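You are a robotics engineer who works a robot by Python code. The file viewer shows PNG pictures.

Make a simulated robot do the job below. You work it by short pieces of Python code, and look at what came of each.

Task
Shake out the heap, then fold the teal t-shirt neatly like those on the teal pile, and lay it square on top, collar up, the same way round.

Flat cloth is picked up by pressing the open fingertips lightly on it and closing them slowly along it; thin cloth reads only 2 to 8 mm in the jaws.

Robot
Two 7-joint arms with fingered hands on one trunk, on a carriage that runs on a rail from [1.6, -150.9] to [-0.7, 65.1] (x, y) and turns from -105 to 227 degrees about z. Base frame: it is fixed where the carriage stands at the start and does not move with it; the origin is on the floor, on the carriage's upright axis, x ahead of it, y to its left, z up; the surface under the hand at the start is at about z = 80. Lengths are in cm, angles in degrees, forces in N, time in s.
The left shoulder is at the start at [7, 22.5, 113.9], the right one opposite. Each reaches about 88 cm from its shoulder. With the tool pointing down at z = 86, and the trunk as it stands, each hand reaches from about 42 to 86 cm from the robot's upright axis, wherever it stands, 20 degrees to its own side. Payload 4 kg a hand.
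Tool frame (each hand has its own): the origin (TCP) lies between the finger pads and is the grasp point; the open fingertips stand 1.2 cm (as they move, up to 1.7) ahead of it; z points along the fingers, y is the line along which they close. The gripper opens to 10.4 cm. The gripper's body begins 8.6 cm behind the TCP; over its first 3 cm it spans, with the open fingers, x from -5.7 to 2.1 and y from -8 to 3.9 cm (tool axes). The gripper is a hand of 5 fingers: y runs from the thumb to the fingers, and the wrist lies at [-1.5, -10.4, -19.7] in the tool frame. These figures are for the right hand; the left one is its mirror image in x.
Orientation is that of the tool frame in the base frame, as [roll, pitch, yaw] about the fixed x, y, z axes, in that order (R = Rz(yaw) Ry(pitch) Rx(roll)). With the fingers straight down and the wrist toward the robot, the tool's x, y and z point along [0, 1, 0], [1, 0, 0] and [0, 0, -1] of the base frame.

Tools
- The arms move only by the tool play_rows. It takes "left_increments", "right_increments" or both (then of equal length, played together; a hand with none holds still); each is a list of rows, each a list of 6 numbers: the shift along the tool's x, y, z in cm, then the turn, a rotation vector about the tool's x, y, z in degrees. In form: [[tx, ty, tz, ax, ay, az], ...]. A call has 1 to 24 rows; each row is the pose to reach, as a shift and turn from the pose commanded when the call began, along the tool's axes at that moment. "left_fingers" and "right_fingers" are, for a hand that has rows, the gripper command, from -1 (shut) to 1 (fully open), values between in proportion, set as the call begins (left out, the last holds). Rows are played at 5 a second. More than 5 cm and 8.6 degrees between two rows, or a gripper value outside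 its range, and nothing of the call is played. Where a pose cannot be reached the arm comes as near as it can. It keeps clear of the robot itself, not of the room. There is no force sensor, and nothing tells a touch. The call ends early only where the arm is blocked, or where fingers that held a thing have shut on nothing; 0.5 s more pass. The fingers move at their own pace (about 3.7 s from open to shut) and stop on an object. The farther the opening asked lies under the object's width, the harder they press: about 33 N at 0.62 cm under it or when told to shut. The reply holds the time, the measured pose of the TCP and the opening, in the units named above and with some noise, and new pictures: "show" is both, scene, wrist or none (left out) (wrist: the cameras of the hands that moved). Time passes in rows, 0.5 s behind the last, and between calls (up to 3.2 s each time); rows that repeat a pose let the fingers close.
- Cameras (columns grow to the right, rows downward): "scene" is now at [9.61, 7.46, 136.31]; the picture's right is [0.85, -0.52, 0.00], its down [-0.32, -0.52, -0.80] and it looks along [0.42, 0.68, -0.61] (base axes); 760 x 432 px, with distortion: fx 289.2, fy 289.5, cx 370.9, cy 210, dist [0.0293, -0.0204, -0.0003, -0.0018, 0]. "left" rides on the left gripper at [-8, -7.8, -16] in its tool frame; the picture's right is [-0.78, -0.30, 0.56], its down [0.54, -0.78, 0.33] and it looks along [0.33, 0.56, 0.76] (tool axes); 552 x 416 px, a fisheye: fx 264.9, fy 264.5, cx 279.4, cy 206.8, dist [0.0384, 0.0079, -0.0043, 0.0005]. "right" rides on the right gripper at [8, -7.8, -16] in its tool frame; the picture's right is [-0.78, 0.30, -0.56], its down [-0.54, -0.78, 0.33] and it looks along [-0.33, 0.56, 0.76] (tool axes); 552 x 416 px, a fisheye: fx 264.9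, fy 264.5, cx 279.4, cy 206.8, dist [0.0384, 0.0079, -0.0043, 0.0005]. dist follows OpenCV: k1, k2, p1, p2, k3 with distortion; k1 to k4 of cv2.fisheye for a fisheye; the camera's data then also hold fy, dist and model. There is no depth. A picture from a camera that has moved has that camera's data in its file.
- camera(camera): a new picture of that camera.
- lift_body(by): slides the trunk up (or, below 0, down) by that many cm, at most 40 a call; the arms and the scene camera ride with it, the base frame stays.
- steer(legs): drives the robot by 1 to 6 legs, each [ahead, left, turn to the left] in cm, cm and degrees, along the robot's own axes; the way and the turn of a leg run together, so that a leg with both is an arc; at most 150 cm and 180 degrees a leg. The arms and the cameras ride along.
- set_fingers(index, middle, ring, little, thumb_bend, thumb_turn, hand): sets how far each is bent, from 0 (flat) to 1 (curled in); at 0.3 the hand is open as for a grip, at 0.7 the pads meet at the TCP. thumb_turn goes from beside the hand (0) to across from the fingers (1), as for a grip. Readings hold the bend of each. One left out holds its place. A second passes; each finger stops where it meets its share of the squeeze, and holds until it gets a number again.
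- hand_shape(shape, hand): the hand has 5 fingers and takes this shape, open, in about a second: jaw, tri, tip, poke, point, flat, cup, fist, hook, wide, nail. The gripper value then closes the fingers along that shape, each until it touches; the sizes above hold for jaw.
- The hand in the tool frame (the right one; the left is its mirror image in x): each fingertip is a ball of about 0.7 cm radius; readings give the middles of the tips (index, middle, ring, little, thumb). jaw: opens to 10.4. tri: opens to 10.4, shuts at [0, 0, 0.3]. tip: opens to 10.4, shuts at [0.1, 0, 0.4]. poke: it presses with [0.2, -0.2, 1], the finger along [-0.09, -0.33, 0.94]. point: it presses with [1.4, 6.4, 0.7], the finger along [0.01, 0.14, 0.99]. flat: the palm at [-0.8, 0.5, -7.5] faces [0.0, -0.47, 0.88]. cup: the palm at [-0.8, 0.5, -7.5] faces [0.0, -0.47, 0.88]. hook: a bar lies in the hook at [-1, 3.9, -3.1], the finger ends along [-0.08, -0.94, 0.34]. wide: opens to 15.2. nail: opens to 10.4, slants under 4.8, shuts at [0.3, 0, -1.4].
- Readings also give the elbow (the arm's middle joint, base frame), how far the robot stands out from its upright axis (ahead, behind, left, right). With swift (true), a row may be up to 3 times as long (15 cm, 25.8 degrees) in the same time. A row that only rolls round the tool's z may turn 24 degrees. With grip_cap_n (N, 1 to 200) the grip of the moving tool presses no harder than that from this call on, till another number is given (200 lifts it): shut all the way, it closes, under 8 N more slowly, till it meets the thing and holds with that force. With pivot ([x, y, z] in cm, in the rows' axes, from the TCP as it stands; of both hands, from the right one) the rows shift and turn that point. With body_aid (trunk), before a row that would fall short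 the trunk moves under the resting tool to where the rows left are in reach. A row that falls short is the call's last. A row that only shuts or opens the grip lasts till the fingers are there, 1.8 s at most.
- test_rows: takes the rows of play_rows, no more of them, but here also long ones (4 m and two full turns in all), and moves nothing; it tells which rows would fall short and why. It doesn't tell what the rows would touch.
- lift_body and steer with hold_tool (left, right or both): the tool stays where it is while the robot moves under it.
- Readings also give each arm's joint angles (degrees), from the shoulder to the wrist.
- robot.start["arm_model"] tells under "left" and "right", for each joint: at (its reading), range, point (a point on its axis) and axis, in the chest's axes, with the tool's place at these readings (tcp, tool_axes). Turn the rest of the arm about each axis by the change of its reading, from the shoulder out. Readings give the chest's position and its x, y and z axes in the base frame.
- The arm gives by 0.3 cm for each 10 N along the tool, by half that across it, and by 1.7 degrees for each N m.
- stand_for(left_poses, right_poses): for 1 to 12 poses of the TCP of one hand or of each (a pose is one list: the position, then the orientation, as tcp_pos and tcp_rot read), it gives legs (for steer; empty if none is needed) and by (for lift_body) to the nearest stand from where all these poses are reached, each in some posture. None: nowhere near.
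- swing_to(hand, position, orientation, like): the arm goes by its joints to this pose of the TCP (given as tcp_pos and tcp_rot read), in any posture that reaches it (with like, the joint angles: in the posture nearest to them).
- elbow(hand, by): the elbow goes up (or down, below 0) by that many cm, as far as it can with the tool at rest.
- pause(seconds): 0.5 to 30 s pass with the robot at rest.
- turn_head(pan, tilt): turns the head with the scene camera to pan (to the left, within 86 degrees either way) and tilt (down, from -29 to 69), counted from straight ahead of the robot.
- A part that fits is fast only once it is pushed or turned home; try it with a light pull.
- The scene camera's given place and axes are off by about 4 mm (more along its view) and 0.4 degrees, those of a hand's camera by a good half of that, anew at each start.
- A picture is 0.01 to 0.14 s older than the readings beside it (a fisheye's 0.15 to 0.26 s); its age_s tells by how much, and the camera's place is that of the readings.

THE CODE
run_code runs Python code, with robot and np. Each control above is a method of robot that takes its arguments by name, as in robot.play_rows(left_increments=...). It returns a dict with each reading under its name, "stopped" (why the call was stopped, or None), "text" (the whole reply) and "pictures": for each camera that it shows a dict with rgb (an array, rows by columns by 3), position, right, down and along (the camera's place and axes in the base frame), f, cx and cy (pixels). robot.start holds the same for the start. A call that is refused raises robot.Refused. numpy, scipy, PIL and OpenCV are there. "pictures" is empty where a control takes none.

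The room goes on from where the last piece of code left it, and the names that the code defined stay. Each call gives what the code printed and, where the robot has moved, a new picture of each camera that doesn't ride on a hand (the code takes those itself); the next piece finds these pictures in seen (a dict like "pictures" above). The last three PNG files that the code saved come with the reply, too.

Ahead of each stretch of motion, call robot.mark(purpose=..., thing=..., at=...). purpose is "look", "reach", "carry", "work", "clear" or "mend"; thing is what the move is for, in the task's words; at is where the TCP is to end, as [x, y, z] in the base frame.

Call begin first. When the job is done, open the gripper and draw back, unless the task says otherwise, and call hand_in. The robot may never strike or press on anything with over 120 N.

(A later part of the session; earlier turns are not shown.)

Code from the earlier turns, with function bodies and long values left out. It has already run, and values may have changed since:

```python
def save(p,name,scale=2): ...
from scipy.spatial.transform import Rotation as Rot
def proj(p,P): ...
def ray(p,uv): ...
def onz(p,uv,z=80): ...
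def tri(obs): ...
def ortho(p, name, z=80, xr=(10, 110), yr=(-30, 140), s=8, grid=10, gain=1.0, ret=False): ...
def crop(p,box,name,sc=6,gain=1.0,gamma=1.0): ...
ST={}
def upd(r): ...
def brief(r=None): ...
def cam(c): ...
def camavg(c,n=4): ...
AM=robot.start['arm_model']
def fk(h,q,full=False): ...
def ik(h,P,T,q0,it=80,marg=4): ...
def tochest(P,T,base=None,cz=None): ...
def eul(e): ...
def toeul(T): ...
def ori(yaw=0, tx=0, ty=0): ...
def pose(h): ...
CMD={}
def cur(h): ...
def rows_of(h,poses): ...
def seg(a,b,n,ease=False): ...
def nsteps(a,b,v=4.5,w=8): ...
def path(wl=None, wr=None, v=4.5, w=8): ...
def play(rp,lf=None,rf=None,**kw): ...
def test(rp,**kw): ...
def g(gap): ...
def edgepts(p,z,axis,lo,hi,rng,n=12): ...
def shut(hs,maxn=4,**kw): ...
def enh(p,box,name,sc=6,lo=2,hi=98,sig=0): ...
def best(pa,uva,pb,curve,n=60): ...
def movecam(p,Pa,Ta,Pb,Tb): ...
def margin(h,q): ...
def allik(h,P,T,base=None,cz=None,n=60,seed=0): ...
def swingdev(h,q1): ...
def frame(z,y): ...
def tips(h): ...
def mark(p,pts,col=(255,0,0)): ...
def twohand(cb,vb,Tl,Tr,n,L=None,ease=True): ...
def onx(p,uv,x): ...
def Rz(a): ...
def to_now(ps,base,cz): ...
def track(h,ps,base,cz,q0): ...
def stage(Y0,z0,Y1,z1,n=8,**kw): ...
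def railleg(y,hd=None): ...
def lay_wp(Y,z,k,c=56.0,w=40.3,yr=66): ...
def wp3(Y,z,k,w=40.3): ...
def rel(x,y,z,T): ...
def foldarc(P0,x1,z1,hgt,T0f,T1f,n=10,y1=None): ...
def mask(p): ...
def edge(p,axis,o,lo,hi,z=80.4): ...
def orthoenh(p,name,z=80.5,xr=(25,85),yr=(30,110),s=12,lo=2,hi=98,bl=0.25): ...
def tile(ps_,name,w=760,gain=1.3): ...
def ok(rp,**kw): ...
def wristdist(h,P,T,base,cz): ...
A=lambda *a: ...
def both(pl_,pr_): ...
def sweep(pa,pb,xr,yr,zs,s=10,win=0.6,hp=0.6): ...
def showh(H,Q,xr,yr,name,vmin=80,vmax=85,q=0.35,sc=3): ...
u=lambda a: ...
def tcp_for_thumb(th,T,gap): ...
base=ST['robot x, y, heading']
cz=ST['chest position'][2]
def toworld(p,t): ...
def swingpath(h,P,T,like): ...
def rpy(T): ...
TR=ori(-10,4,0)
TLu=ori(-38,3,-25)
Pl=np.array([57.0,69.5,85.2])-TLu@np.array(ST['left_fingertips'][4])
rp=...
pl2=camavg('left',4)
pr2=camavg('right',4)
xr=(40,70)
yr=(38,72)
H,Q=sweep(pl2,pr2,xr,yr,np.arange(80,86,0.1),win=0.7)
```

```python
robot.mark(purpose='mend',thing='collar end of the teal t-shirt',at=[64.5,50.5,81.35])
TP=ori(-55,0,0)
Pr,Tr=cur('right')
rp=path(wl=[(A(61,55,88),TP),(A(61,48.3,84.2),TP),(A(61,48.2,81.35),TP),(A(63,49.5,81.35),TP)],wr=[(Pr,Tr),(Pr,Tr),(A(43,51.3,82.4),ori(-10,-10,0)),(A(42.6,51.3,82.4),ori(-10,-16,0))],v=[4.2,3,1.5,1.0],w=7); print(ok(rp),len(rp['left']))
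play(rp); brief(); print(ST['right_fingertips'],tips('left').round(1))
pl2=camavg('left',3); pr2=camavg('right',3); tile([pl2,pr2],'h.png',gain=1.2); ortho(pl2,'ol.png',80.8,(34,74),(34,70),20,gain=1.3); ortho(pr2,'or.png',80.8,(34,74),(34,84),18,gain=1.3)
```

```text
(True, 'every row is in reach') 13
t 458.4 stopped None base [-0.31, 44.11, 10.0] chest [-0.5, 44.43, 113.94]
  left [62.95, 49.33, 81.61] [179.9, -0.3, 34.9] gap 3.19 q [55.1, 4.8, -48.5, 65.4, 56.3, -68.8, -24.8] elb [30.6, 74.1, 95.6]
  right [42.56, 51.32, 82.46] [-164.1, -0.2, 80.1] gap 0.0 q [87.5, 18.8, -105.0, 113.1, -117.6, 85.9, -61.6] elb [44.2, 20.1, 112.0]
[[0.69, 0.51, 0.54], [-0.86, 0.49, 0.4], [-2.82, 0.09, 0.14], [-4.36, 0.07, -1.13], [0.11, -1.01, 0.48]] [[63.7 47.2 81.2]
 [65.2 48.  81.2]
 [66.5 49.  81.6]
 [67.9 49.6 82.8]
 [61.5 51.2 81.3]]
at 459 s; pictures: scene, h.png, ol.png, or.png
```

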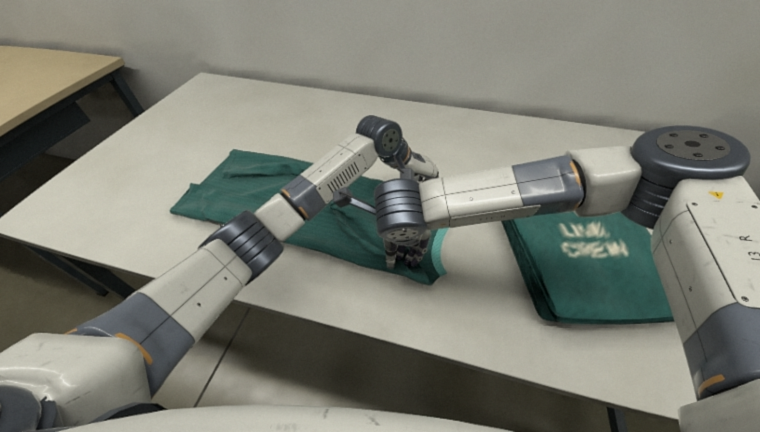

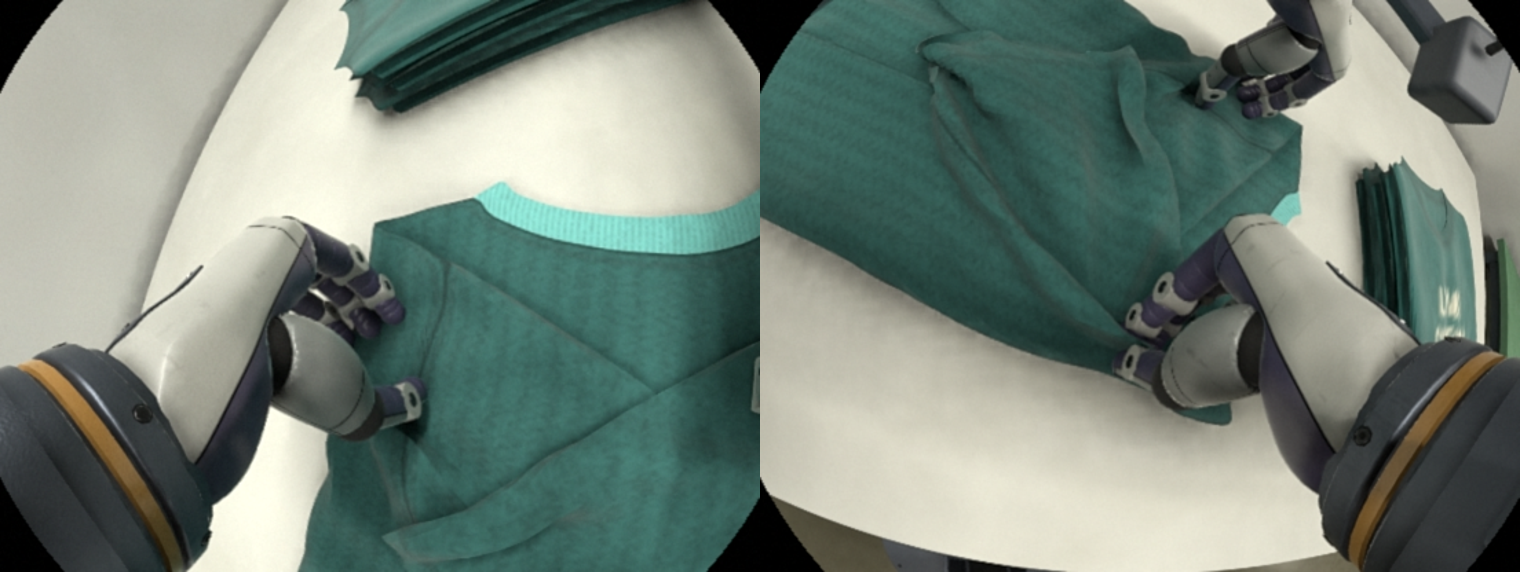

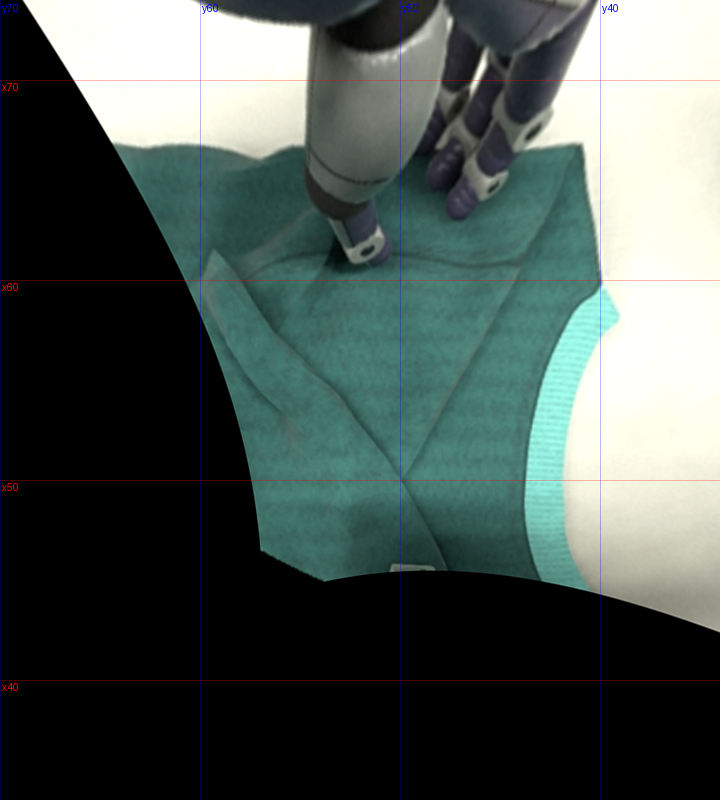

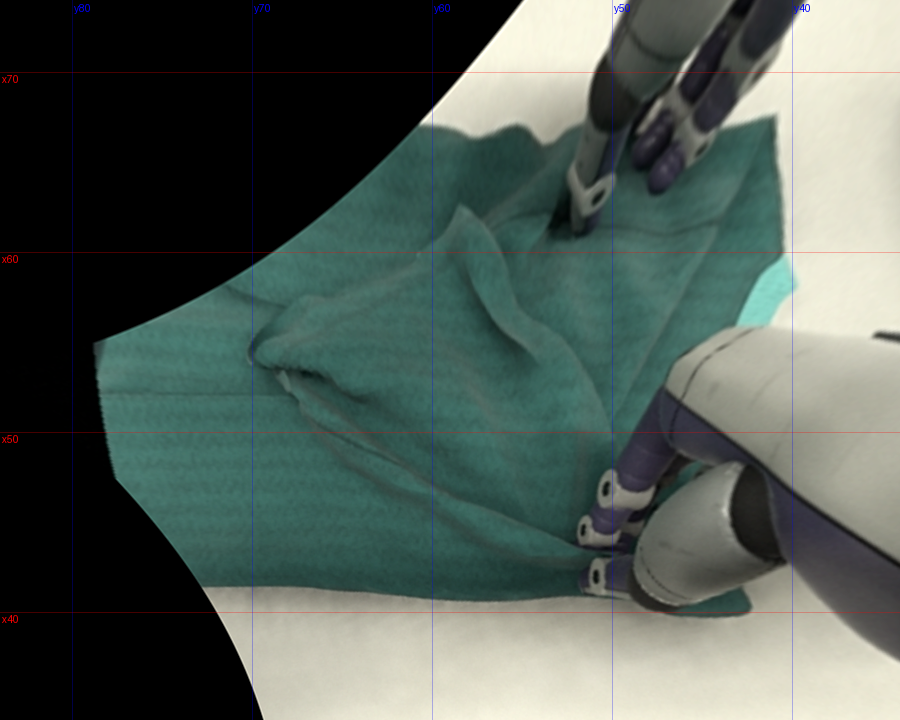

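```python
a=cur('right'); b=(A(41.8,51.3,82.3),ori(-10,-20,0))
play({'right':seg(a,b,2)})
pl3=camavg('left',3); ortho(pl3,'ol.png',80.8,(44,70),(36,60),20,gain=1.3)
robot.mark(purpose='clear',thing='near shoulder crease',at=[39,51.5,86.5])
c=(A(41.0,51.3,82.7),ori(-10,-10,0)); d=(A(39.2,51.5,83.3),ori(-10,-3,0)); e=(A(39.0,51.5,86.8),ori(-10,0,0))
rp={'right':[b]+seg(b,c,2)+seg(c,d,2)+seg(d,e,3)}; print(ok(rp))
play(rp,rf=g(3.0)); brief()
pl2=camavg('left',3); pr2=camavg('right',3); tile([pl2,pr2],'h.png',gain=1.2); ortho(pr2,'or.png',80.8,(34,74),(34,84),18,gain=1.3)
```

```text
(True, 'every row is in reach')
t 462.9 stopped None base [-0.31, 44.11, 10.0] chest [-0.48, 44.43, 113.94]
  left [63.08, 49.41, 81.62] [179.8, -0.5, 35.0] gap 3.19 q [55.1, 4.8, -48.5, 65.3, 56.2, -68.7, -24.9] elb [30.6, 74.1, 95.6]
  right [38.94, 51.48, 86.81] [-180.0, -0.2, 80.1] gap 3.09 q [92.3, 10.3, -106.4, 124.4, -123.4, 102.0, -44.9] elb [44.4, 25.2, 114.7]
at 463 s; pictures: scene, ol.png, h.png, or.png
```

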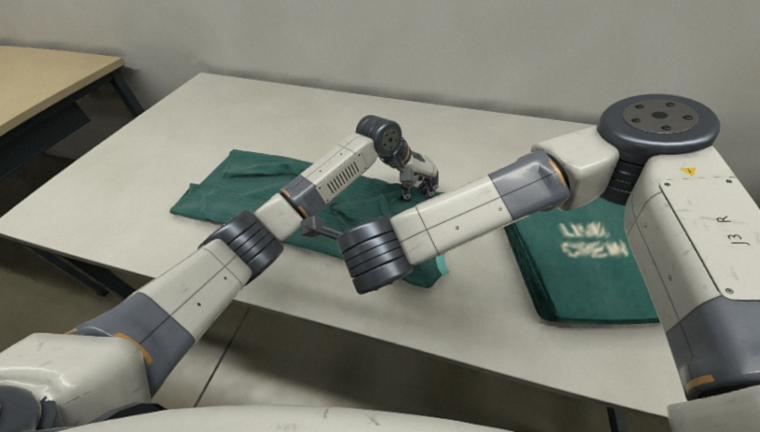

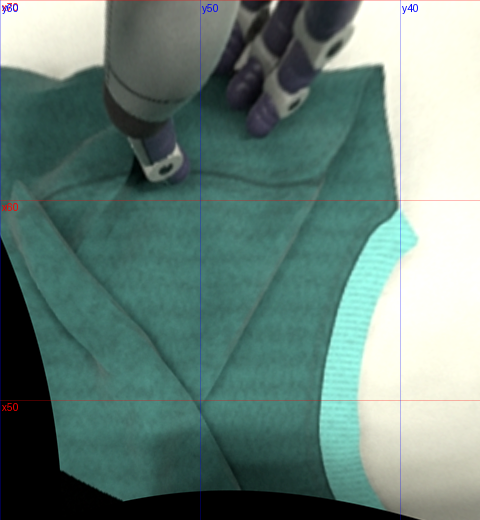

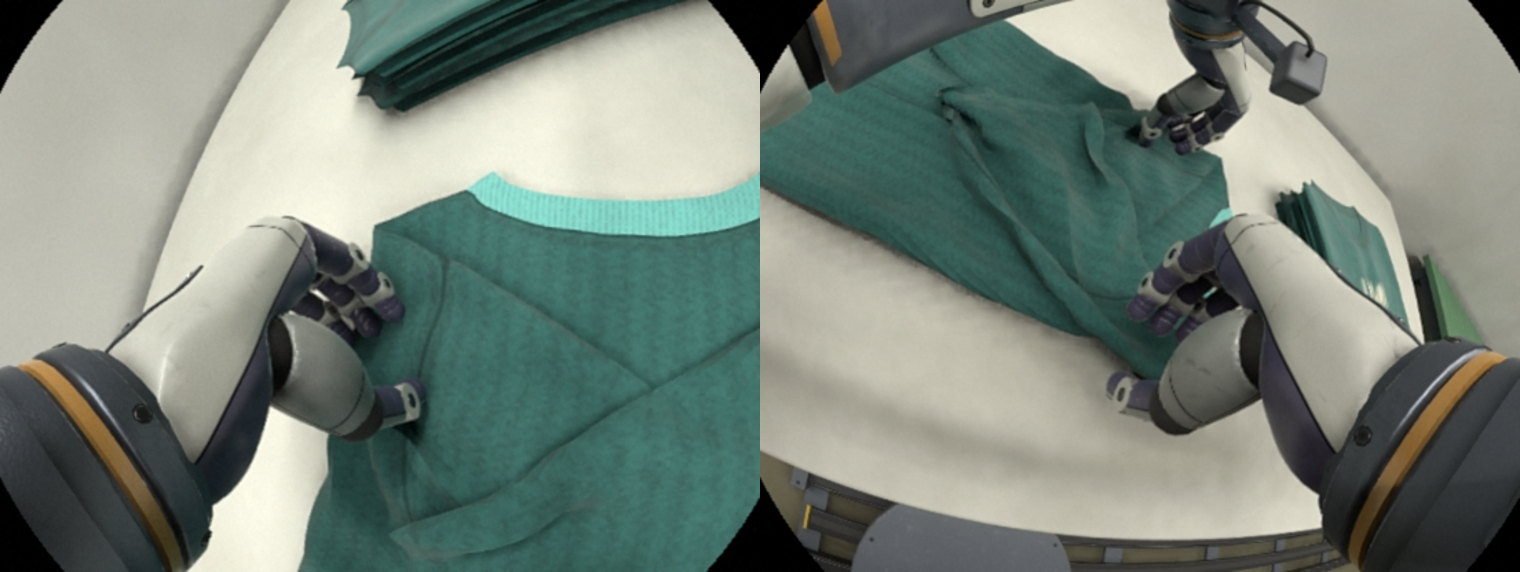

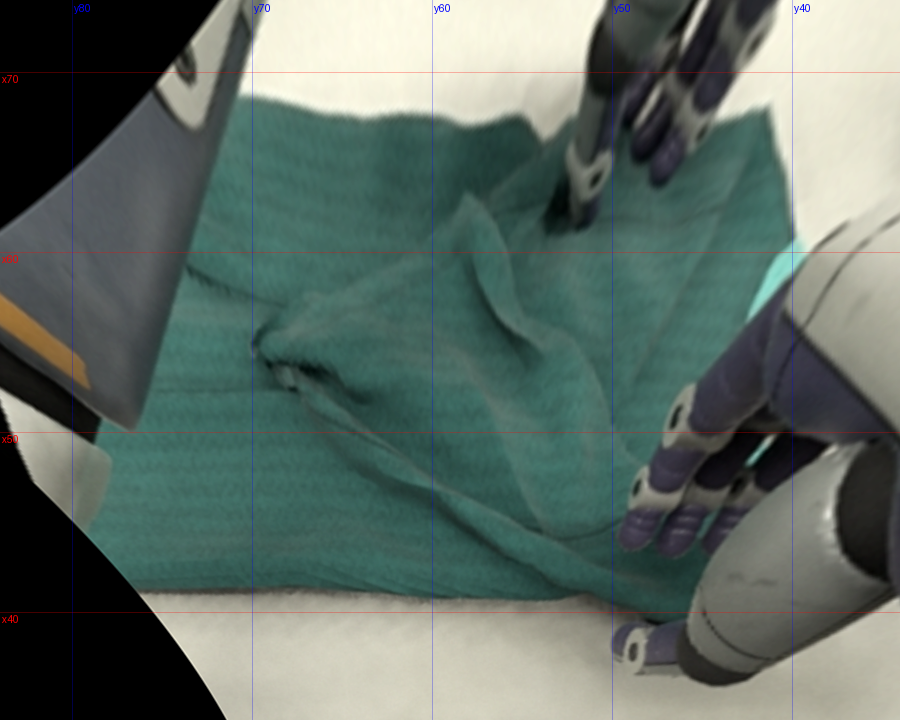

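```python
robot.mark(purpose='clear',thing='teal t-shirt',at=[60,55,92])
P,T=cur('left'); Pr,Tr=cur('right')
rp=path(wl=[(P+A(0,0,4),T)],wr=[(Pr+A(-1,-1,3),Tr)],v=2.0); play(rp)
pl2=camavg('left',3); pr2=camavg('right',3); tile([pl2,pr2],'h.png',gain=1.2); ortho(pl2,'ol.png',80.8,(34,74),(34,70),20,gain=1.3); brief()
```

```text
t 463.9 stopped None base [-0.31, 44.11, 10.0] chest [-0.39, 44.46, 113.84]
  left [63.07, 49.52, 85.38] [-179.9, -0.4, 35.0] gap 3.22 q [58.0, 5.1, -47.6, 67.9, 56.9, -73.0, -22.2] elb [31.4, 74.5, 97.0]
  right [37.99, 50.48, 89.74] [-180.0, -0.1, 80.1] gap 3.09 q [97.7, 11.1, -104.7, 128.3, -117.4, 102.2, -42.9] elb [44.1, 24.7, 117.9]
at 464 s; pictures: scene, h.png, ol.png
```

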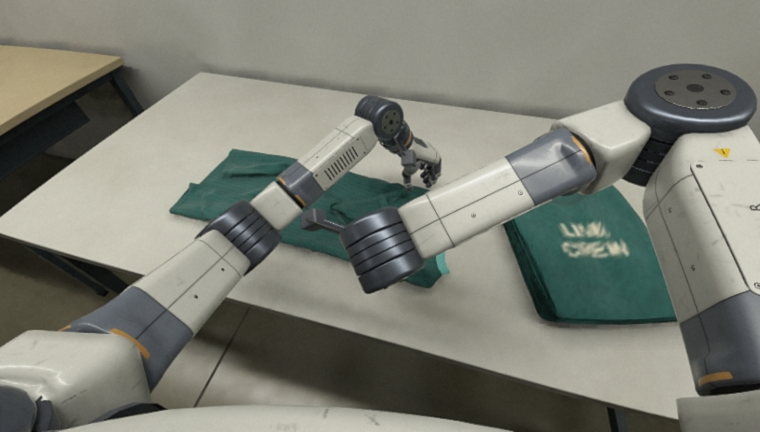

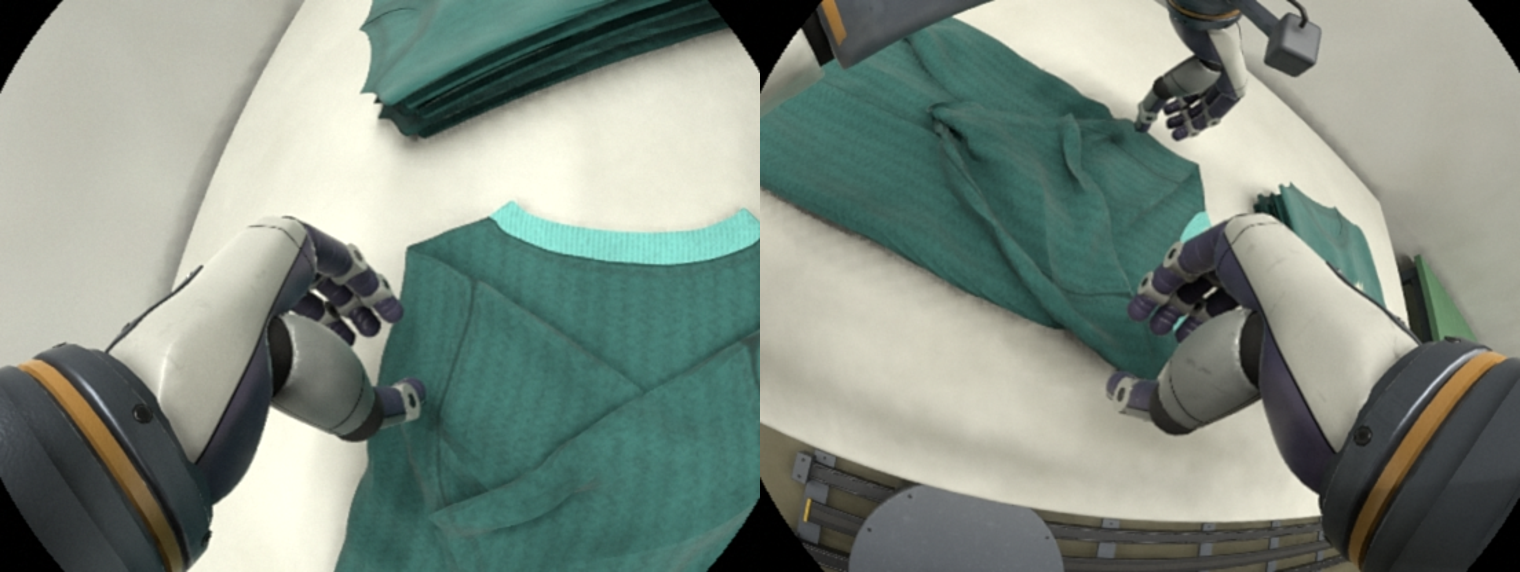

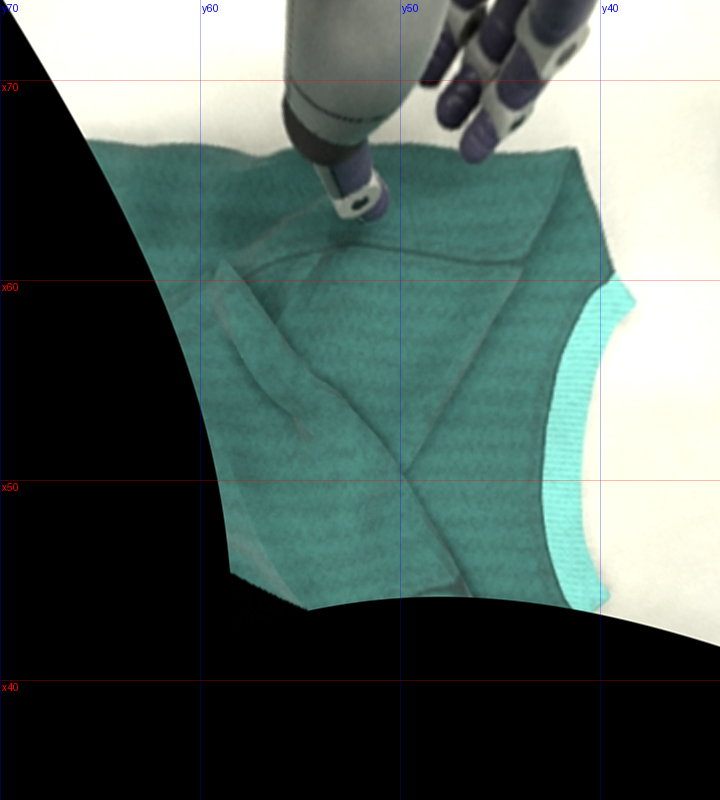

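```python
def railx(y): return 1.6+(y+150.9)*(-2.3/216)
def Rx(a): return Rot.from_euler('x',a,degrees=True).as_matrix()
def track2(h,seq,q0):
    # seq: list of (P,T,base,cz)
    q=np.array(q0,float); out=[]
    rg=np.array(AM[h]['range']); mid=rg.mean(1); sp=(rg[:,1]-rg[:,0])/2
    for P,T,b,cz in seq:
        p,t=tochest(P,T,b,cz)
        for k in range(3):
            q,e=ik(h,p,t,q,it=15,marg=1)
            _,_,pts,axs=fk(h,q,True); J=np.r_[np.cross(axs,p-pts).T,20*axs.T]; N=np.linalg.svd(J)[2][-1]
            uu=(q-mid)/sp; gr=-(uu**5)/sp; q=q+N*np.clip(N@gr*3000,-8,8)
        q,e=ik(h,p,t,q,it=25,marg=1); pts=fk(h,q,True)[2]
        w=lambda v:(Rz(b[2])@v+A(b[0],b[1],cz)).round().astype(int).tolist()
        out.append((round(float(e),1),int(margin(h,q).min()),q.round().astype(int).tolist(),w(pts[3]),w(pts[5])))
    return out
for hd in (40,50,60):
    b=(railx(64),64,hd)
    for h,x in (('left',46.5),('right',63.5)):
        for yaw in (70,90):
            P=A(x,103.3,81.3); T=ori(yaw,0,0)
            print(hd,h,yaw,wristdist(h,P,T,b,114),allik(h,P,T,b,114,n=16))
```

```text
40 left 70 53.9 {'A+': (27, [80, 8, -99, 79, -134, 88, -73], [40.0, 25.0, -6.0]), 'A-': (24, [97, 1, -123, 79, 66, -72, 118], [41.0, 22.0, 3.0])}
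40 left 90 57.1 {'A+': (22, [85, 0, -106, 69, -121, 93, -57], [41.0, 21.0, -4.0])}
40 right 70 61.2 {'A-': (2, [99, -21, 144, 54, -89, -38, -77], [39.0, -12.0, 3.0]), 'A+': (10, [53, 2, -15, 54, -154, 69, 161], [35.0, -23.0, -19.0])}
40 right 90 63.7 {'A-': (4, [94, -14, 143, 41, -94, -52, -87], [40.0, -15.0, 1.0]), 'A+': (14, [58, -1, -4, 41, -150, 74, 132], [37.0, -22.0, -16.0])}
50 left 70 57.7 {'A+': (17, [70, -6, -86, 67, -147, 90, -87], [39.0, 17.0, -11.0]), 'A-': (14, [88, -9, -112, 67, 59, -76, 106], [40.0, 15.0, -2.0])}
50 left 90 60.8 {'A+': (9, [75, -14, -92, 55, -138, 96, -70], [38.0, 13.0, -9.0])}
50 right 70 57.4 {'A-': (2, [104, -13, 145, 68, -79, -39, -91], [40.0, -16.0, 6.0]), 'A+': (8, [44, 11, -5, 68, -156, 76, 161], [32.0, -29.0, -23.0])}
50 right 90 59.9 {'A-': (1, [101, -7, 146, 59, -88, -51, -100], [41.0, -19.0, 5.0]), 'A+': (11, [49, 7, 7, 59, -153, 83, 133], [34.0, -27.0, -21.0])}
60 left 70 61.2 {'A-': (1, [82, -22, -106, 53, 54, -75, 96], [37.0, 8.0, -5.0]), 'A+': (2, [65, -21, -79, 53, -158, 86, -98], [35.0, 8.0, -13.0])}
60 left 90 64.3 {}
60 right 70 53.9 {'A-': (1, [108, -2, 146, 79, -73, -39, -104], [40.0, -22.0, 9.0]), 'A+': (9, [35, 19, 6, 79, -155, 81, 162], [27.0, -34.0, -25.0])}
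60 right 90 56.5 {'A-': (50, [45, 43, -31, 71, 67, -65, -24], [26.0, -45.0, -17.0]), 'A+': (17, [43, 42, -27, 71, -116, 67, 155], [26.0, -44.0, -18.0])}
at 464 s; pictures: none, as the robot has not moved
```

```python
def foldseq(x,yaw,hd1,cz1,hd2,cz2,y2=17,txe=40):
    T0=ori(yaw,0,0); b1=(railx(64),64,hd1); s=[]
    for y,z,a in ((103.3,86,0),(103.3,81.3,0),(97,90,4),(89,98,8),(80,104,12)): s.append((A(x,y,z),Rx(a)@T0,b1,cz1))
    for f in (0,0.25,0.5,0.75,1):
        yb=50+(y2-50)*f; s.append((A(x,66,104),Rx(12)@T0,(railx(yb),yb,hd1+(hd2-hd1)*f),cz1+(cz2-cz1)*f))
    b2=(railx(y2),y2,hd2)
    for y,z,a in ((57,98,20),(49,91,30),(41.5,84,txe)): s.append((A(x,y,z),Rx(a)@T0,b2,cz2))
    return s
print(np.round(Rx(40)@ori(90,0,0)-ori(90,40,0),3).any())
seeds={'A-':[[45,43,-31,71,67,-65,-24],[97,1,-123,79,66,-72,118]],'A+':[[80,8,-99,79,-134,88,-73],[43,42,-27,71,-116,67,155]]}
for hd1,hd2 in ((40,45),(45,50)):
  for h,x,yaw in (('left',46.5,90),('left',46.5,70),('right',63.5,90)):
    for br in seeds:
        for q0 in seeds[br]:
            tr=track2(h,foldseq(x,yaw,hd1,114,hd2,120),q0)
            print(hd1,hd2,h,yaw,br,'err',[t[0] for t in tr if t[0]>0.2],'marg',[t[1] for t in tr],tr[1][2],tr[-1][2],tr[-1][3])
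```

```text
False
40 45 left 90 A- err [2.2, 8.0, 13.2, 13.3, 9.7, 5.9, 1.9, 1.2, 4.3] marg [0, 4, 1, 1, 1, 1, 1, 1, 1, 4, 0, 1, 1] [48, -9, -46, 69, -11, -110, 86] [38, -22, -83, 61, -37, -114, 103] [13, 41, 96]
40 45 left 90 A- err [2.9, 2.8, 0.7, 4.3] marg [22, 22, 14, 5, 1, 1, 1, 9, 15, 20, 10, 1, 1] [88, -1, -111, 69, 64, -90, 125] [38, -22, -83, 61, -37, -114, 103] [13, 41, 96]
40 45 left 90 A+ err [2.9, 2.8, 0.7, 5.8] marg [18, 22, 15, 4, 1, 1, 1, 8, 14, 19, 9, 1, 1] [87, 0, -109, 69, -118, 91, -56] [56, -22, -101, 58, -163, 114, -62] [17, 45, 102]
40 45 left 90 A+ err [23.4, 22.4, 25.5, 28.8, 13.2, 13.3, 9.7, 5.9, 1.9, 1.2, 4.3] marg [1, 1, 1, 1, 1, 1, 1, 1, 1, 4, 0, 1, 1] [8, -22, 9, 97, -163, 46, 171] [38, -22, -83, 61, -37, -114, 103] [13, 41, 96]
40 45 left 70 A- err [0.7, 0.6, 1.8] marg [7, 13, 3, 9, 1, 1, 8, 15, 22, 28, 17, 4, 1] [51, 2, -58, 79, 6, -102, 79] [44, -22, -90, 61, -27, -112, 90] [14, 43, 98]
40 45 left 70 A- err [0.7, 0.6, 1.8] marg [28, 28, 21, 11, 1, 1, 8, 15, 22, 28, 17, 4, 1] [88, 6, -110, 79, 56, -81, 113] [44, -22, -90, 61, -27, -112, 90] [14, 43, 98]
40 45 left 70 A+ err [0.7, 0.6, 3.4] marg [27, 29, 22, 10, 1, 1, 7, 15, 21, 26, 15, 2, 1] [87, 6, -108, 79, -126, 83, -68] [66, -22, -113, 69, -163, 114, -67] [19, 47, 107]
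40 45 left 70 A+ err [18.6, 17.8, 20.8, 24.5, 28.3, 28.2, 25.6, 23.1, 21.0, 19.4, 20.2, 1.8] marg [1, 1, 1, 1, 1, 1, 1, 1, 1, 1, 1, 1, 1] [12, -22, 9, 97, -163, 57, 171] [44, -22, -90, 61, -27, -112, 90] [14, 43, 98]
40 45 right 90 A- err [] marg [36, 35, 44, 39, 38, 39, 42, 45, 49, 36, 55, 64, 50] [64, 12, -45, 41, 66, -62, -38] [17, 39, -14, 77, 114, -44, -79] [42, -2, 95]
40 45 right 90 A- err [] marg [42, 38, 58, 60, 51, 51, 57, 59, 55, 36, 61, 56, 40] [78, 18, -89, 41, 106, -47, -36] [20, 44, -23, 77, 124, -39, -83] [44, -3, 97]
40 45 right 90 A+ err [5.8, 5.7, 5.0, 5.1, 6.6, 6.6, 5.3, 4.6, 4.8, 5.5, 3.4] marg [1, 1, 1, 1, 1, 1, 1, 1, 1, 1, 1, 12, 24] [97, 21, -130, 65, -84, 18, -171] [73, 58, -115, 77, -134, -35, -148] [53, -1, 113]
40 45 right 90 A+ err [] marg [25, 29, 18, 14, 15, 15, 12, 11, 14, 23, 20, 39, 67] [65, 13, -47, 41, -112, 62, 143] [20, 45, -25, 77, -54, 38, 96] [44, -3, 97]
45 50 left 90 A- err [4.9, 4.8, 1.4, 2.2, 6.0] marg [2, 8, 5, 1, 1, 1, 1, 4, 9, 13, 5, 1, 1] [56, -11, -60, 62, 6, -107, 95] [38, -22, -85, 65, -36, -114, 101] [10, 42, 96]
45 50 left 90 A- err [4.9, 4.8, 1.4, 2.2, 6.0] marg [15, 15, 10, 1, 1, 1, 1, 4, 9, 13, 5, 1, 1] [85, -8, -108, 62, 61, -90, 120] [38, -22, -85, 65, -36, -114, 101] [10, 42, 96]
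45 50 left 90 A+ err [4.9, 4.8, 1.4, 2.2, 7.5] marg [17, 15, 9, 1, 1, 1, 1, 3, 9, 12, 3, 1, 1] [85, -8, -108, 62, -119, 90, -60] [56, -22, -103, 64, -163, 114, -61] [14, 47, 102]
45 50 left 90 A+ err [23.6, 22.6, 25.6, 28.8, 27.0, 4.8, 1.4, 2.2, 6.0] marg [1, 1, 1, 1, 1, 1, 1, 4, 9, 13, 5, 1, 1] [9, -22, 3, 93, -163, 43, 171] [38, -22, -85, 65, -36, -114, 101] [10, 42, 96]
45 50 left 70 A- err [2.8, 2.7, 3.9] marg [10, 16, 2, 7, 1, 1, 3, 10, 16, 21, 12, 1, 1] [55, -4, -62, 73, 9, -99, 80] [37, -22, -85, 64, -39, -106, 83] [10, 42, 95]
45 50 left 70 A- err [2.8, 2.7, 3.9] marg [21, 22, 16, 6, 1, 1, 3, 10, 16, 21, 12, 1, 1] [86, -1, -108, 73, 55, -81, 108] [37, -22, -85, 64, -39, -106, 83] [10, 42, 95]
45 50 left 70 A+ err [2.8, 2.7, 5.6] marg [23, 22, 16, 5, 1, 1, 2, 9, 15, 20, 10, 1, 1] [86, -1, -107, 73, -126, 81, -72] [58, -22, -107, 68, -163, 114, -76] [15, 47, 103]
45 50 left 70 A+ err [18.8, 17.9, 20.9, 24.5, 28.2, 28.2, 25.6, 23.1, 20.9, 19.2, 20.3, 3.9] marg [1, 1, 1, 1, 1, 1, 1, 1, 1, 1, 1, 0, 1] [14, -22, 3, 92, -163, 56, 171] [46, -22, -97, 64, -23, -111, 92] [12, 44, 98]
45 50 right 90 A- err [] marg [44, 43, 44, 40, 39, 40, 42, 45, 48, 45, 63, 59, 48] [60, 21, -43, 51, 65, -64, -33] [9, 42, -6, 80, 116, -43, -79] [43, -2, 95]
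45 50 right 90 A- err [] marg [46, 48, 58, 56, 47, 47, 53, 61, 61, 47, 68, 51, 35] [79, 28, -93, 51, 106, -44, -31] [11, 49, -16, 80, 128, -37, -85] [45, -3, 98]
45 50 right 90 A+ err [5.1, 5.1, 4.2, 4.9, 6.6, 6.5, 5.1, 4.3, 4.1, 4.9, 3.0] marg [1, 1, 1, 1, 1, 1, 1, 1, 1, 1, 1, 12, 21] [98, 28, -132, 70, -84, 18, -171] [70, 65, -113, 80, -133, -35, -150] [54, 0, 114]
45 50 right 90 A+ err [] marg [21, 24, 16, 13, 15, 15, 11, 10, 11, 18, 17, 38, 63] [60, 21, -43, 51, -115, 64, 147] [11, 48, -15, 80, -53, 37, 96] [45, -3, 98]
at 464 s; pictures: none, as the robot has not moved
```

```python
def foldseq2(x,yaw,hd1,cz1,hd2,cz2,y2,txe,yr=50):
    T0=ori(yaw,0,0); b1=(railx(64),64,hd1); s=[]
    for y,z,a in ((103.3,86,0),(103.3,81.3,0),(97,90,4),(89,98,8),(80,104,12)): s.append((A(x,y,z),Rx(a)@T0,b1,cz1))
    for f in (0,0.33,0.66,1):
        yb=yr+(y2-yr)*f; s.append((A(x,80-(64-yr),104),Rx(12)@T0,(railx(yb),yb,hd1+(hd2-hd1)*f),cz1+(cz2-cz1)*f))
    b2=(railx(y2),y2,hd2)
    for y,z,a in ((57,98,20),(50,91,28),(45,84,txe)): s.append((A(x,y,z),Rx(a)@T0,b2,cz2))
    return s
for hd1,hd2,y2 in ((40,30,25),(40,35,20),(38,25,20)):
  for h,x,yaw,q0 in (('left',46,-55,[55,20,-50,70,70,-70,-40]),('left',46,-70,[55,20,-50,70,70,-70,-40]),('right',63.5,75,[64,12,-45,41,66,-62,-38])):
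    sq=foldseq2(x,yaw,hd1,114,hd2,114,y2,35)
    tr=track2(h,sq,q0)
    print(hd1,hd2,y2,h,yaw,'err',[t[0] for t in tr],'marg',[t[1] for t in tr],tr[1][2],tr[-1][2],tr[-1][3]); print('    ',[wristdist(h,*s) for s in sq])
```

```text
40 30 25 left -55 err [0.0, 0.0, 0.0, 0.0, 0.0, 0.0, 0.0, 0.0, 0.0, 0.0, 0.0, 0.0] marg [34, 36, 36, 30, 21, 22, 35, 36, 33, 40, 40, 30] [62, 13, -58, 60, 85, -76, -60] [85, 7, -99, 94, 65, -74, 1] [23, 67, 111]
     [58.7, 59.6, 55.1, 52.6, 52.6, 52.4, 51.6, 52.0, 53.7, 48.7, 47.1, 48.3]
40 30 25 left -70 err [0.0, 0.0, 0.0, 0.0, 0.0, 0.0, 0.0, 0.0, 0.0, 0.0, 0.0, 0.0] marg [27, 31, 31, 28, 19, 19, 32, 30, 27, 36, 38, 28] [66, 8, -61, 49, 92, -83, -78] [86, 6, -99, 88, 77, -74, -19] [23, 66, 111]
     [61.4, 62.2, 57.8, 55.3, 55.1, 55.0, 54.3, 54.8, 56.4, 51.5, 49.7, 50.6]
40 30 25 right 75 err [0.0, 0.0, 0.0, 0.0, 0.0, 0.0, 0.0, 0.0, 0.0, 0.0, 0.0, 0.0] marg [39, 38, 48, 44, 43, 44, 44, 47, 27, 47, 59, 60] [62, 16, -50, 51, 57, -58, -12] [36, 39, -39, 84, 98, -35, -42] [42, 0, 93]
     [60.9, 61.7, 55.5, 50.1, 46.4, 46.3, 50.6, 56.2, 63.0, 55.5, 52.0, 52.3]
40 35 20 left -55 err [0.0, 0.0, 0.0, 0.0, 0.0, 0.0, 0.0, 0.0, 0.0, 0.0, 0.0, 0.0] marg [34, 36, 36, 30, 21, 22, 34, 35, 31, 39, 39, 30] [62, 13, -58, 60, 85, -76, -60] [84, 8, -97, 91, 66, -72, -8] [19, 64, 110]
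     [58.7, 59.6, 55.1, 52.6, 52.6, 52.4, 52.5, 54.4, 57.9, 52.1, 49.5, 49.7]
40 35 20 left -70 err [0.0, 0.0, 0.0, 0.0, 0.0, 0.0, 0.0, 0.0, 0.0, 0.0, 0.0, 0.0] marg [27, 31, 31, 28, 19, 19, 31, 28, 23, 34, 36, 28] [66, 8, -61, 49, 92, -83, -78] [85, 5, -98, 84, 78, -73, -28] [20, 63, 111]
     [61.4, 62.2, 57.8, 55.3, 55.1, 55.0, 55.2, 57.1, 60.6, 54.9, 52.1, 52.2]
40 35 20 right 75 err [0.0, 0.0, 0.0, 0.0, 0.0, 0.0, 0.0, 0.0, 0.0, 0.0, 0.0, 0.0] marg [39, 38, 48, 44, 43, 44, 44, 47, 25, 47, 59, 60] [62, 16, -50, 51, 57, -58, -12] [37, 41, -40, 84, 94, -30, -36] [45, -2, 94]
     [60.9, 61.7, 55.5, 50.1, 46.4, 46.3, 50.8, 56.9, 64.4, 56.4, 52.4, 52.3]
38 25 20 left -55 err [0.0, 0.0, 0.0, 0.0, 0.0, 0.0, 0.0, 0.0, 0.0, 0.0, 0.0, 0.0] marg [34, 39, 37, 33, 23, 24, 37, 34, 31, 39, 41, 40] [61, 16, -57, 63, 85, -76, -59] [83, 21, -96, 100, 63, -74, -2] [21, 66, 110]
     [57.9, 58.8, 54.2, 51.8, 51.8, 51.7, 50.7, 51.5, 54.1, 48.1, 45.4, 45.8]
38 25 20 left -70 err [0.0, 0.0, 0.0, 0.0, 0.0, 0.0, 0.0, 0.0, 0.0, 0.0, 0.0, 0.0] marg [27, 31, 31, 31, 21, 22, 32, 29, 24, 34, 39, 41] [65, 12, -60, 52, 92, -83, -76] [85, 19, -97, 94, 75, -74, -21] [22, 65, 111]
     [60.6, 61.4, 57.0, 54.5, 54.4, 54.3, 53.4, 54.2, 56.8, 50.8, 48.1, 48.3]
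38 25 20 right 75 err [0.0, 0.0, 0.0, 0.0, 0.0, 0.0, 0.0, 0.0, 1.4, 4.3, 7.2, 7.5] marg [36, 35, 48, 43, 42, 43, 44, 36, 1, 1, 1, 1] [64, 12, -51, 47, 58, -58, -14] [69, 2, -23, 3, 102, -69, -88] [45, 16, 103]
     [61.7, 62.5, 56.3, 50.9, 47.0, 46.9, 52.5, 59.8, 68.5, 60.5, 56.3, 55.9]
at 464 s; pictures: none, as the robot has not moved
```

```python
robot.mark(purpose='reach',thing='hem of the teal t-shirt',at=[45,103,88])
rp=path(wl=[(A(60,54,90),ori(-62,0,0)),(A(51.8,65.5,92),ori(-82,0,0))],wr=[(A(39,46,93),ori(-10,0,0)),(A(43,36,98),ori(-10,0,0))],v=4.2); print(ok(rp),len(rp['left']))
if ok(rp)[0]:
    play(rp,lf=g(4.6),rf=g(4.6))
    r=upd(robot.steer(legs=[railleg(64,40)])); CMD.clear(); print(r['stopped'])
    r=upd(robot.turn_head(pan=-25,tilt=48)); brief()
    ps=camavg('scene',3); save(ps,'s.png'); ortho(ps,'os.png',80.5,(30,76),(32,114),13,gain=1.3)
    pl=camavg('left',3); pr=camavg('right',3); tile([pl,pr],'h.png')
```

```text
(True, 'every row is in reach') 6
None
t 468.9 stopped None base [-0.99, 63.23, 40.3] chest [-0.7, 63.34, 113.86]
  left [33.77, 107.84, 92.05] [-179.8, -0.1, 38.4] gap 4.45 q [55.0, 28.9, -37.6, 89.0, 84.1, -94.3, -46.7] elb [-0.1, 113.4, 97.7]
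  right [41.01, 77.96, 97.97] [-179.9, -0.1, 110.5] gap 4.5 q [113.2, 45.2, -104.4, 141.1, -111.7, 94.2, -65.4] elb [51.8, 48.5, 123.4]
at 469 s; pictures: scene, s.png, os.png, h.png
```

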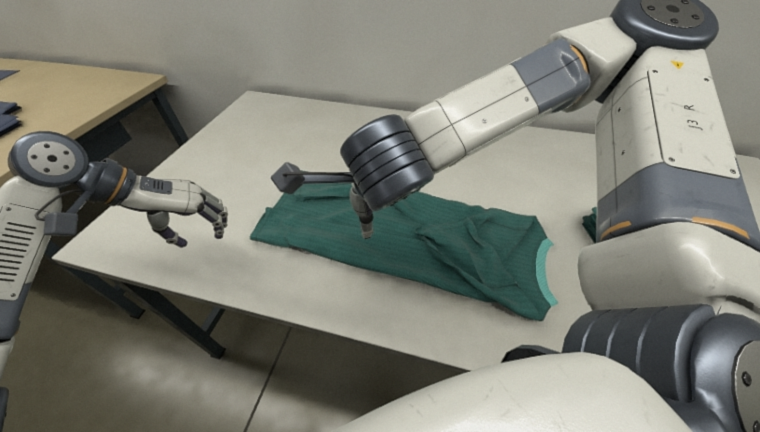

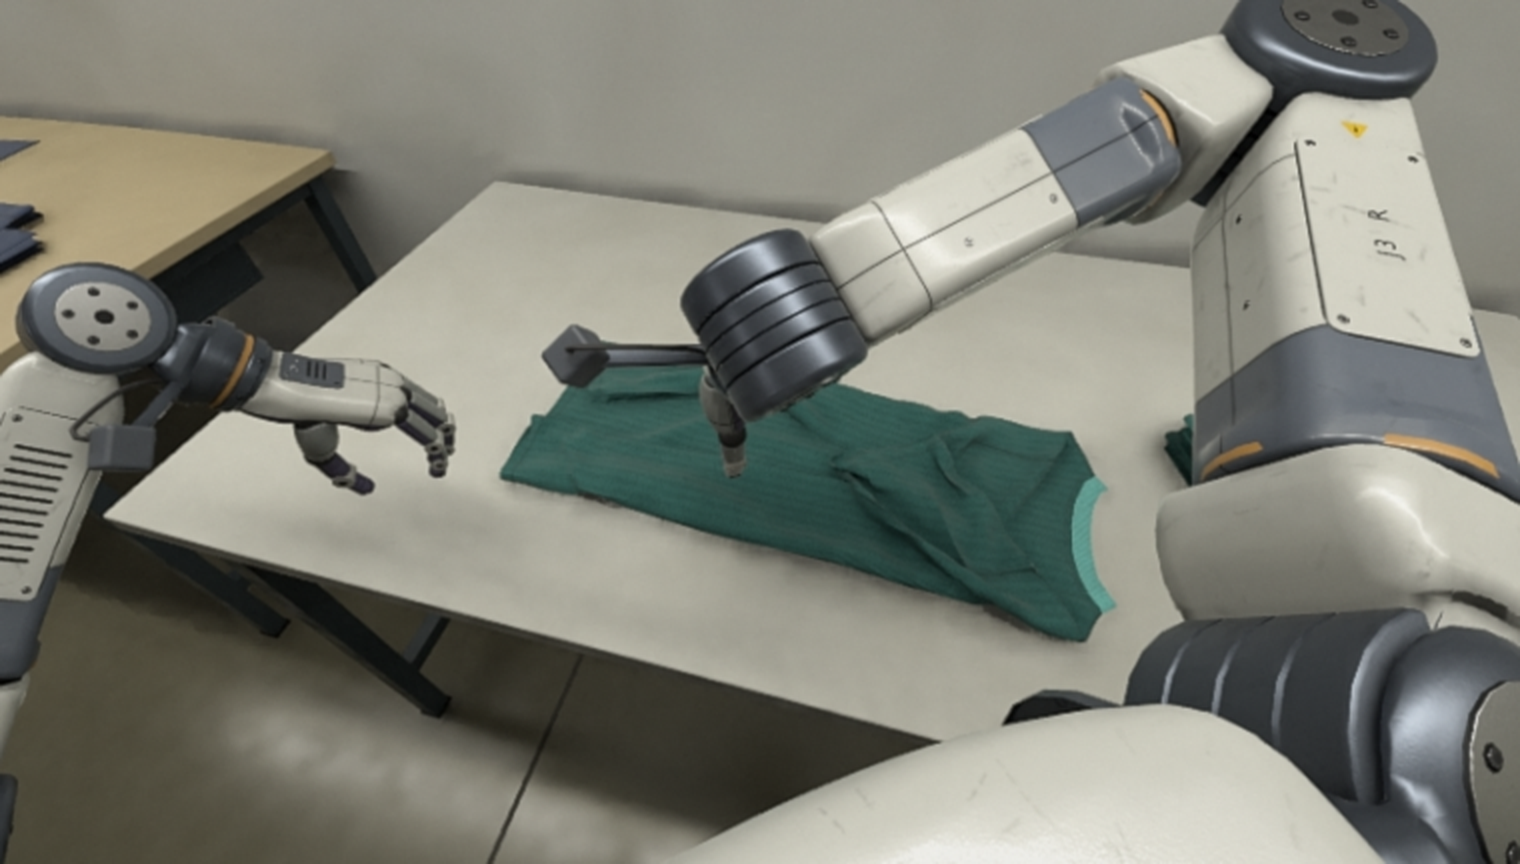

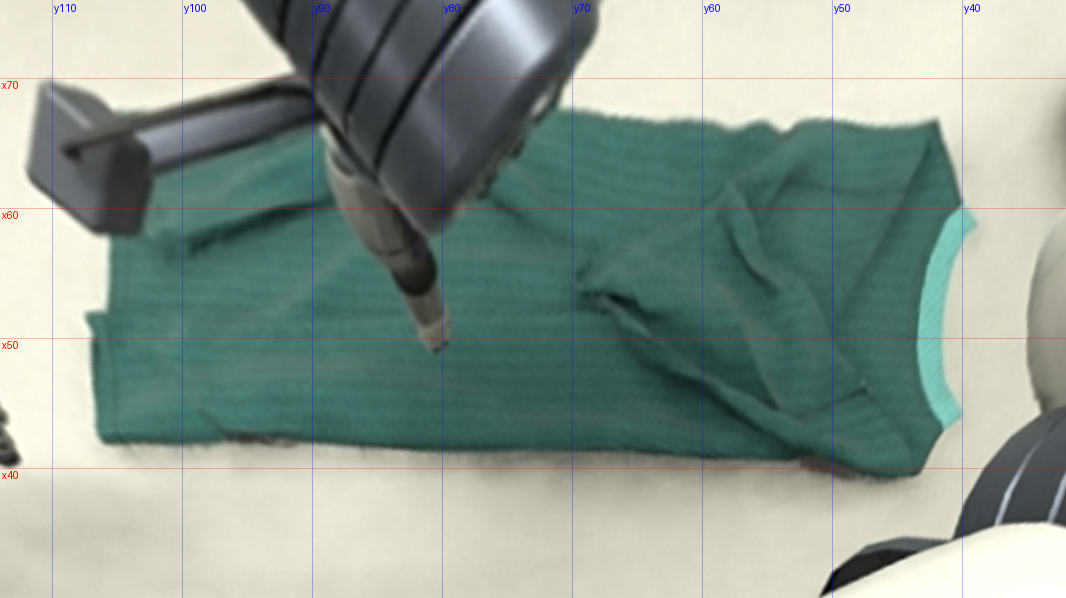

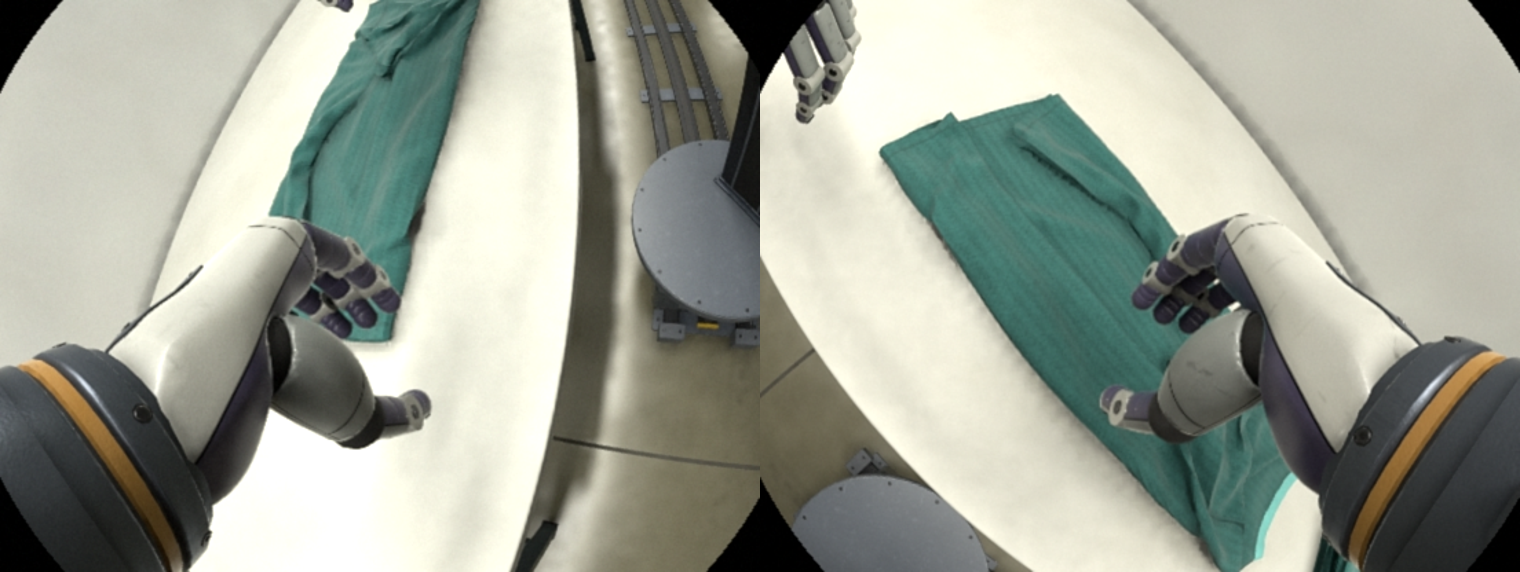

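```python
P1=A(59,97,93); T1=ori(60,0,0)
print(allik('right',P1,T1,n=30))
q1=swingpath('right',P1,T1,[75,25,-70,75,80,-58,-10])
```

```text
{'A+': (20, [73, 33, -66, 85, -123, 70, -152], [35.0, -40.0, -8.0]), 'A-': (57, [88, 36, -88, 85, 68, -58, 35], [36.0, -41.0, -1.0])}
q1 [ 78.  35. -74.  85.  61. -66.  31.] 0.0070545548434574725
0.0 [40.7 77.9 98. ] elb [ 52.  48. 123.] wr [ 31.  73. 118.]
0.12 [31.4 82.2 96.8] elb [ 52.  50. 122.] wr [ 34.  76. 118.]
0.25 [ 24.5  88.3 102.2] elb [ 52.  51. 120.] wr [ 36.  78. 118.]
0.38 [ 24.3  95.9 110.9] elb [ 53.  52. 118.] wr [ 39.  81. 118.]
0.5 [ 31.8 102.8 118. ] elb [ 53.  53. 117.] wr [ 42.  83. 118.]
0.62 [ 44.1 106.9 118.9] elb [ 53.  54. 115.] wr [ 45.  85. 118.]
0.75 [ 55.5 106.7 112.8] elb [ 53.  54. 113.] wr [ 48.  86. 116.]
0.88 [ 61.  102.9 102.4] elb [ 53.  55. 111.] wr [ 52.  87. 115.]
1.0 [59. 97. 93.] elb [ 52.  56. 108.] wr [ 55.  87. 113.]
at 469 s; pictures: none, as the robot has not moved
```

```python
robot.mark(purpose='reach',thing='hem corner of the far flap',at=[58,101,82])
try:
    r=upd(robot.swing_to(hand='right',position=P1.tolist(),orientation=rpy(T1),like=q1.round(1).tolist())); CMD.pop('right',None); print(r['stopped'])
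except robot.Refused as e: print('refused',e)
brief()
pl=camavg('left',4); pr=camavg('right',4); tile([pl,pr],'h.png'); ortho(pr,'or.png',81,(38,74),(76,112),22,gain=1.3)
```

```text
None
t 474.2 stopped None base [-0.99, 63.23, 40.3] chest [-0.7, 63.33, 113.85]
  left [33.77, 107.83, 92.05] [-179.8, -0.1, 38.4] gap 4.45 q [55.2, 29.1, -38.0, 89.0, 84.4, -94.0, -46.6] elb [-0.2, 113.5, 97.9]
  right [59.01, 97.06, 93.04] [179.9, -0.1, 150.0] gap 4.51 q [77.1, 34.4, -72.1, 85.4, 60.1, -66.9, 31.0] elb [52.3, 55.7, 107.9]
at 474 s; pictures: scene, h.png, or.png
```

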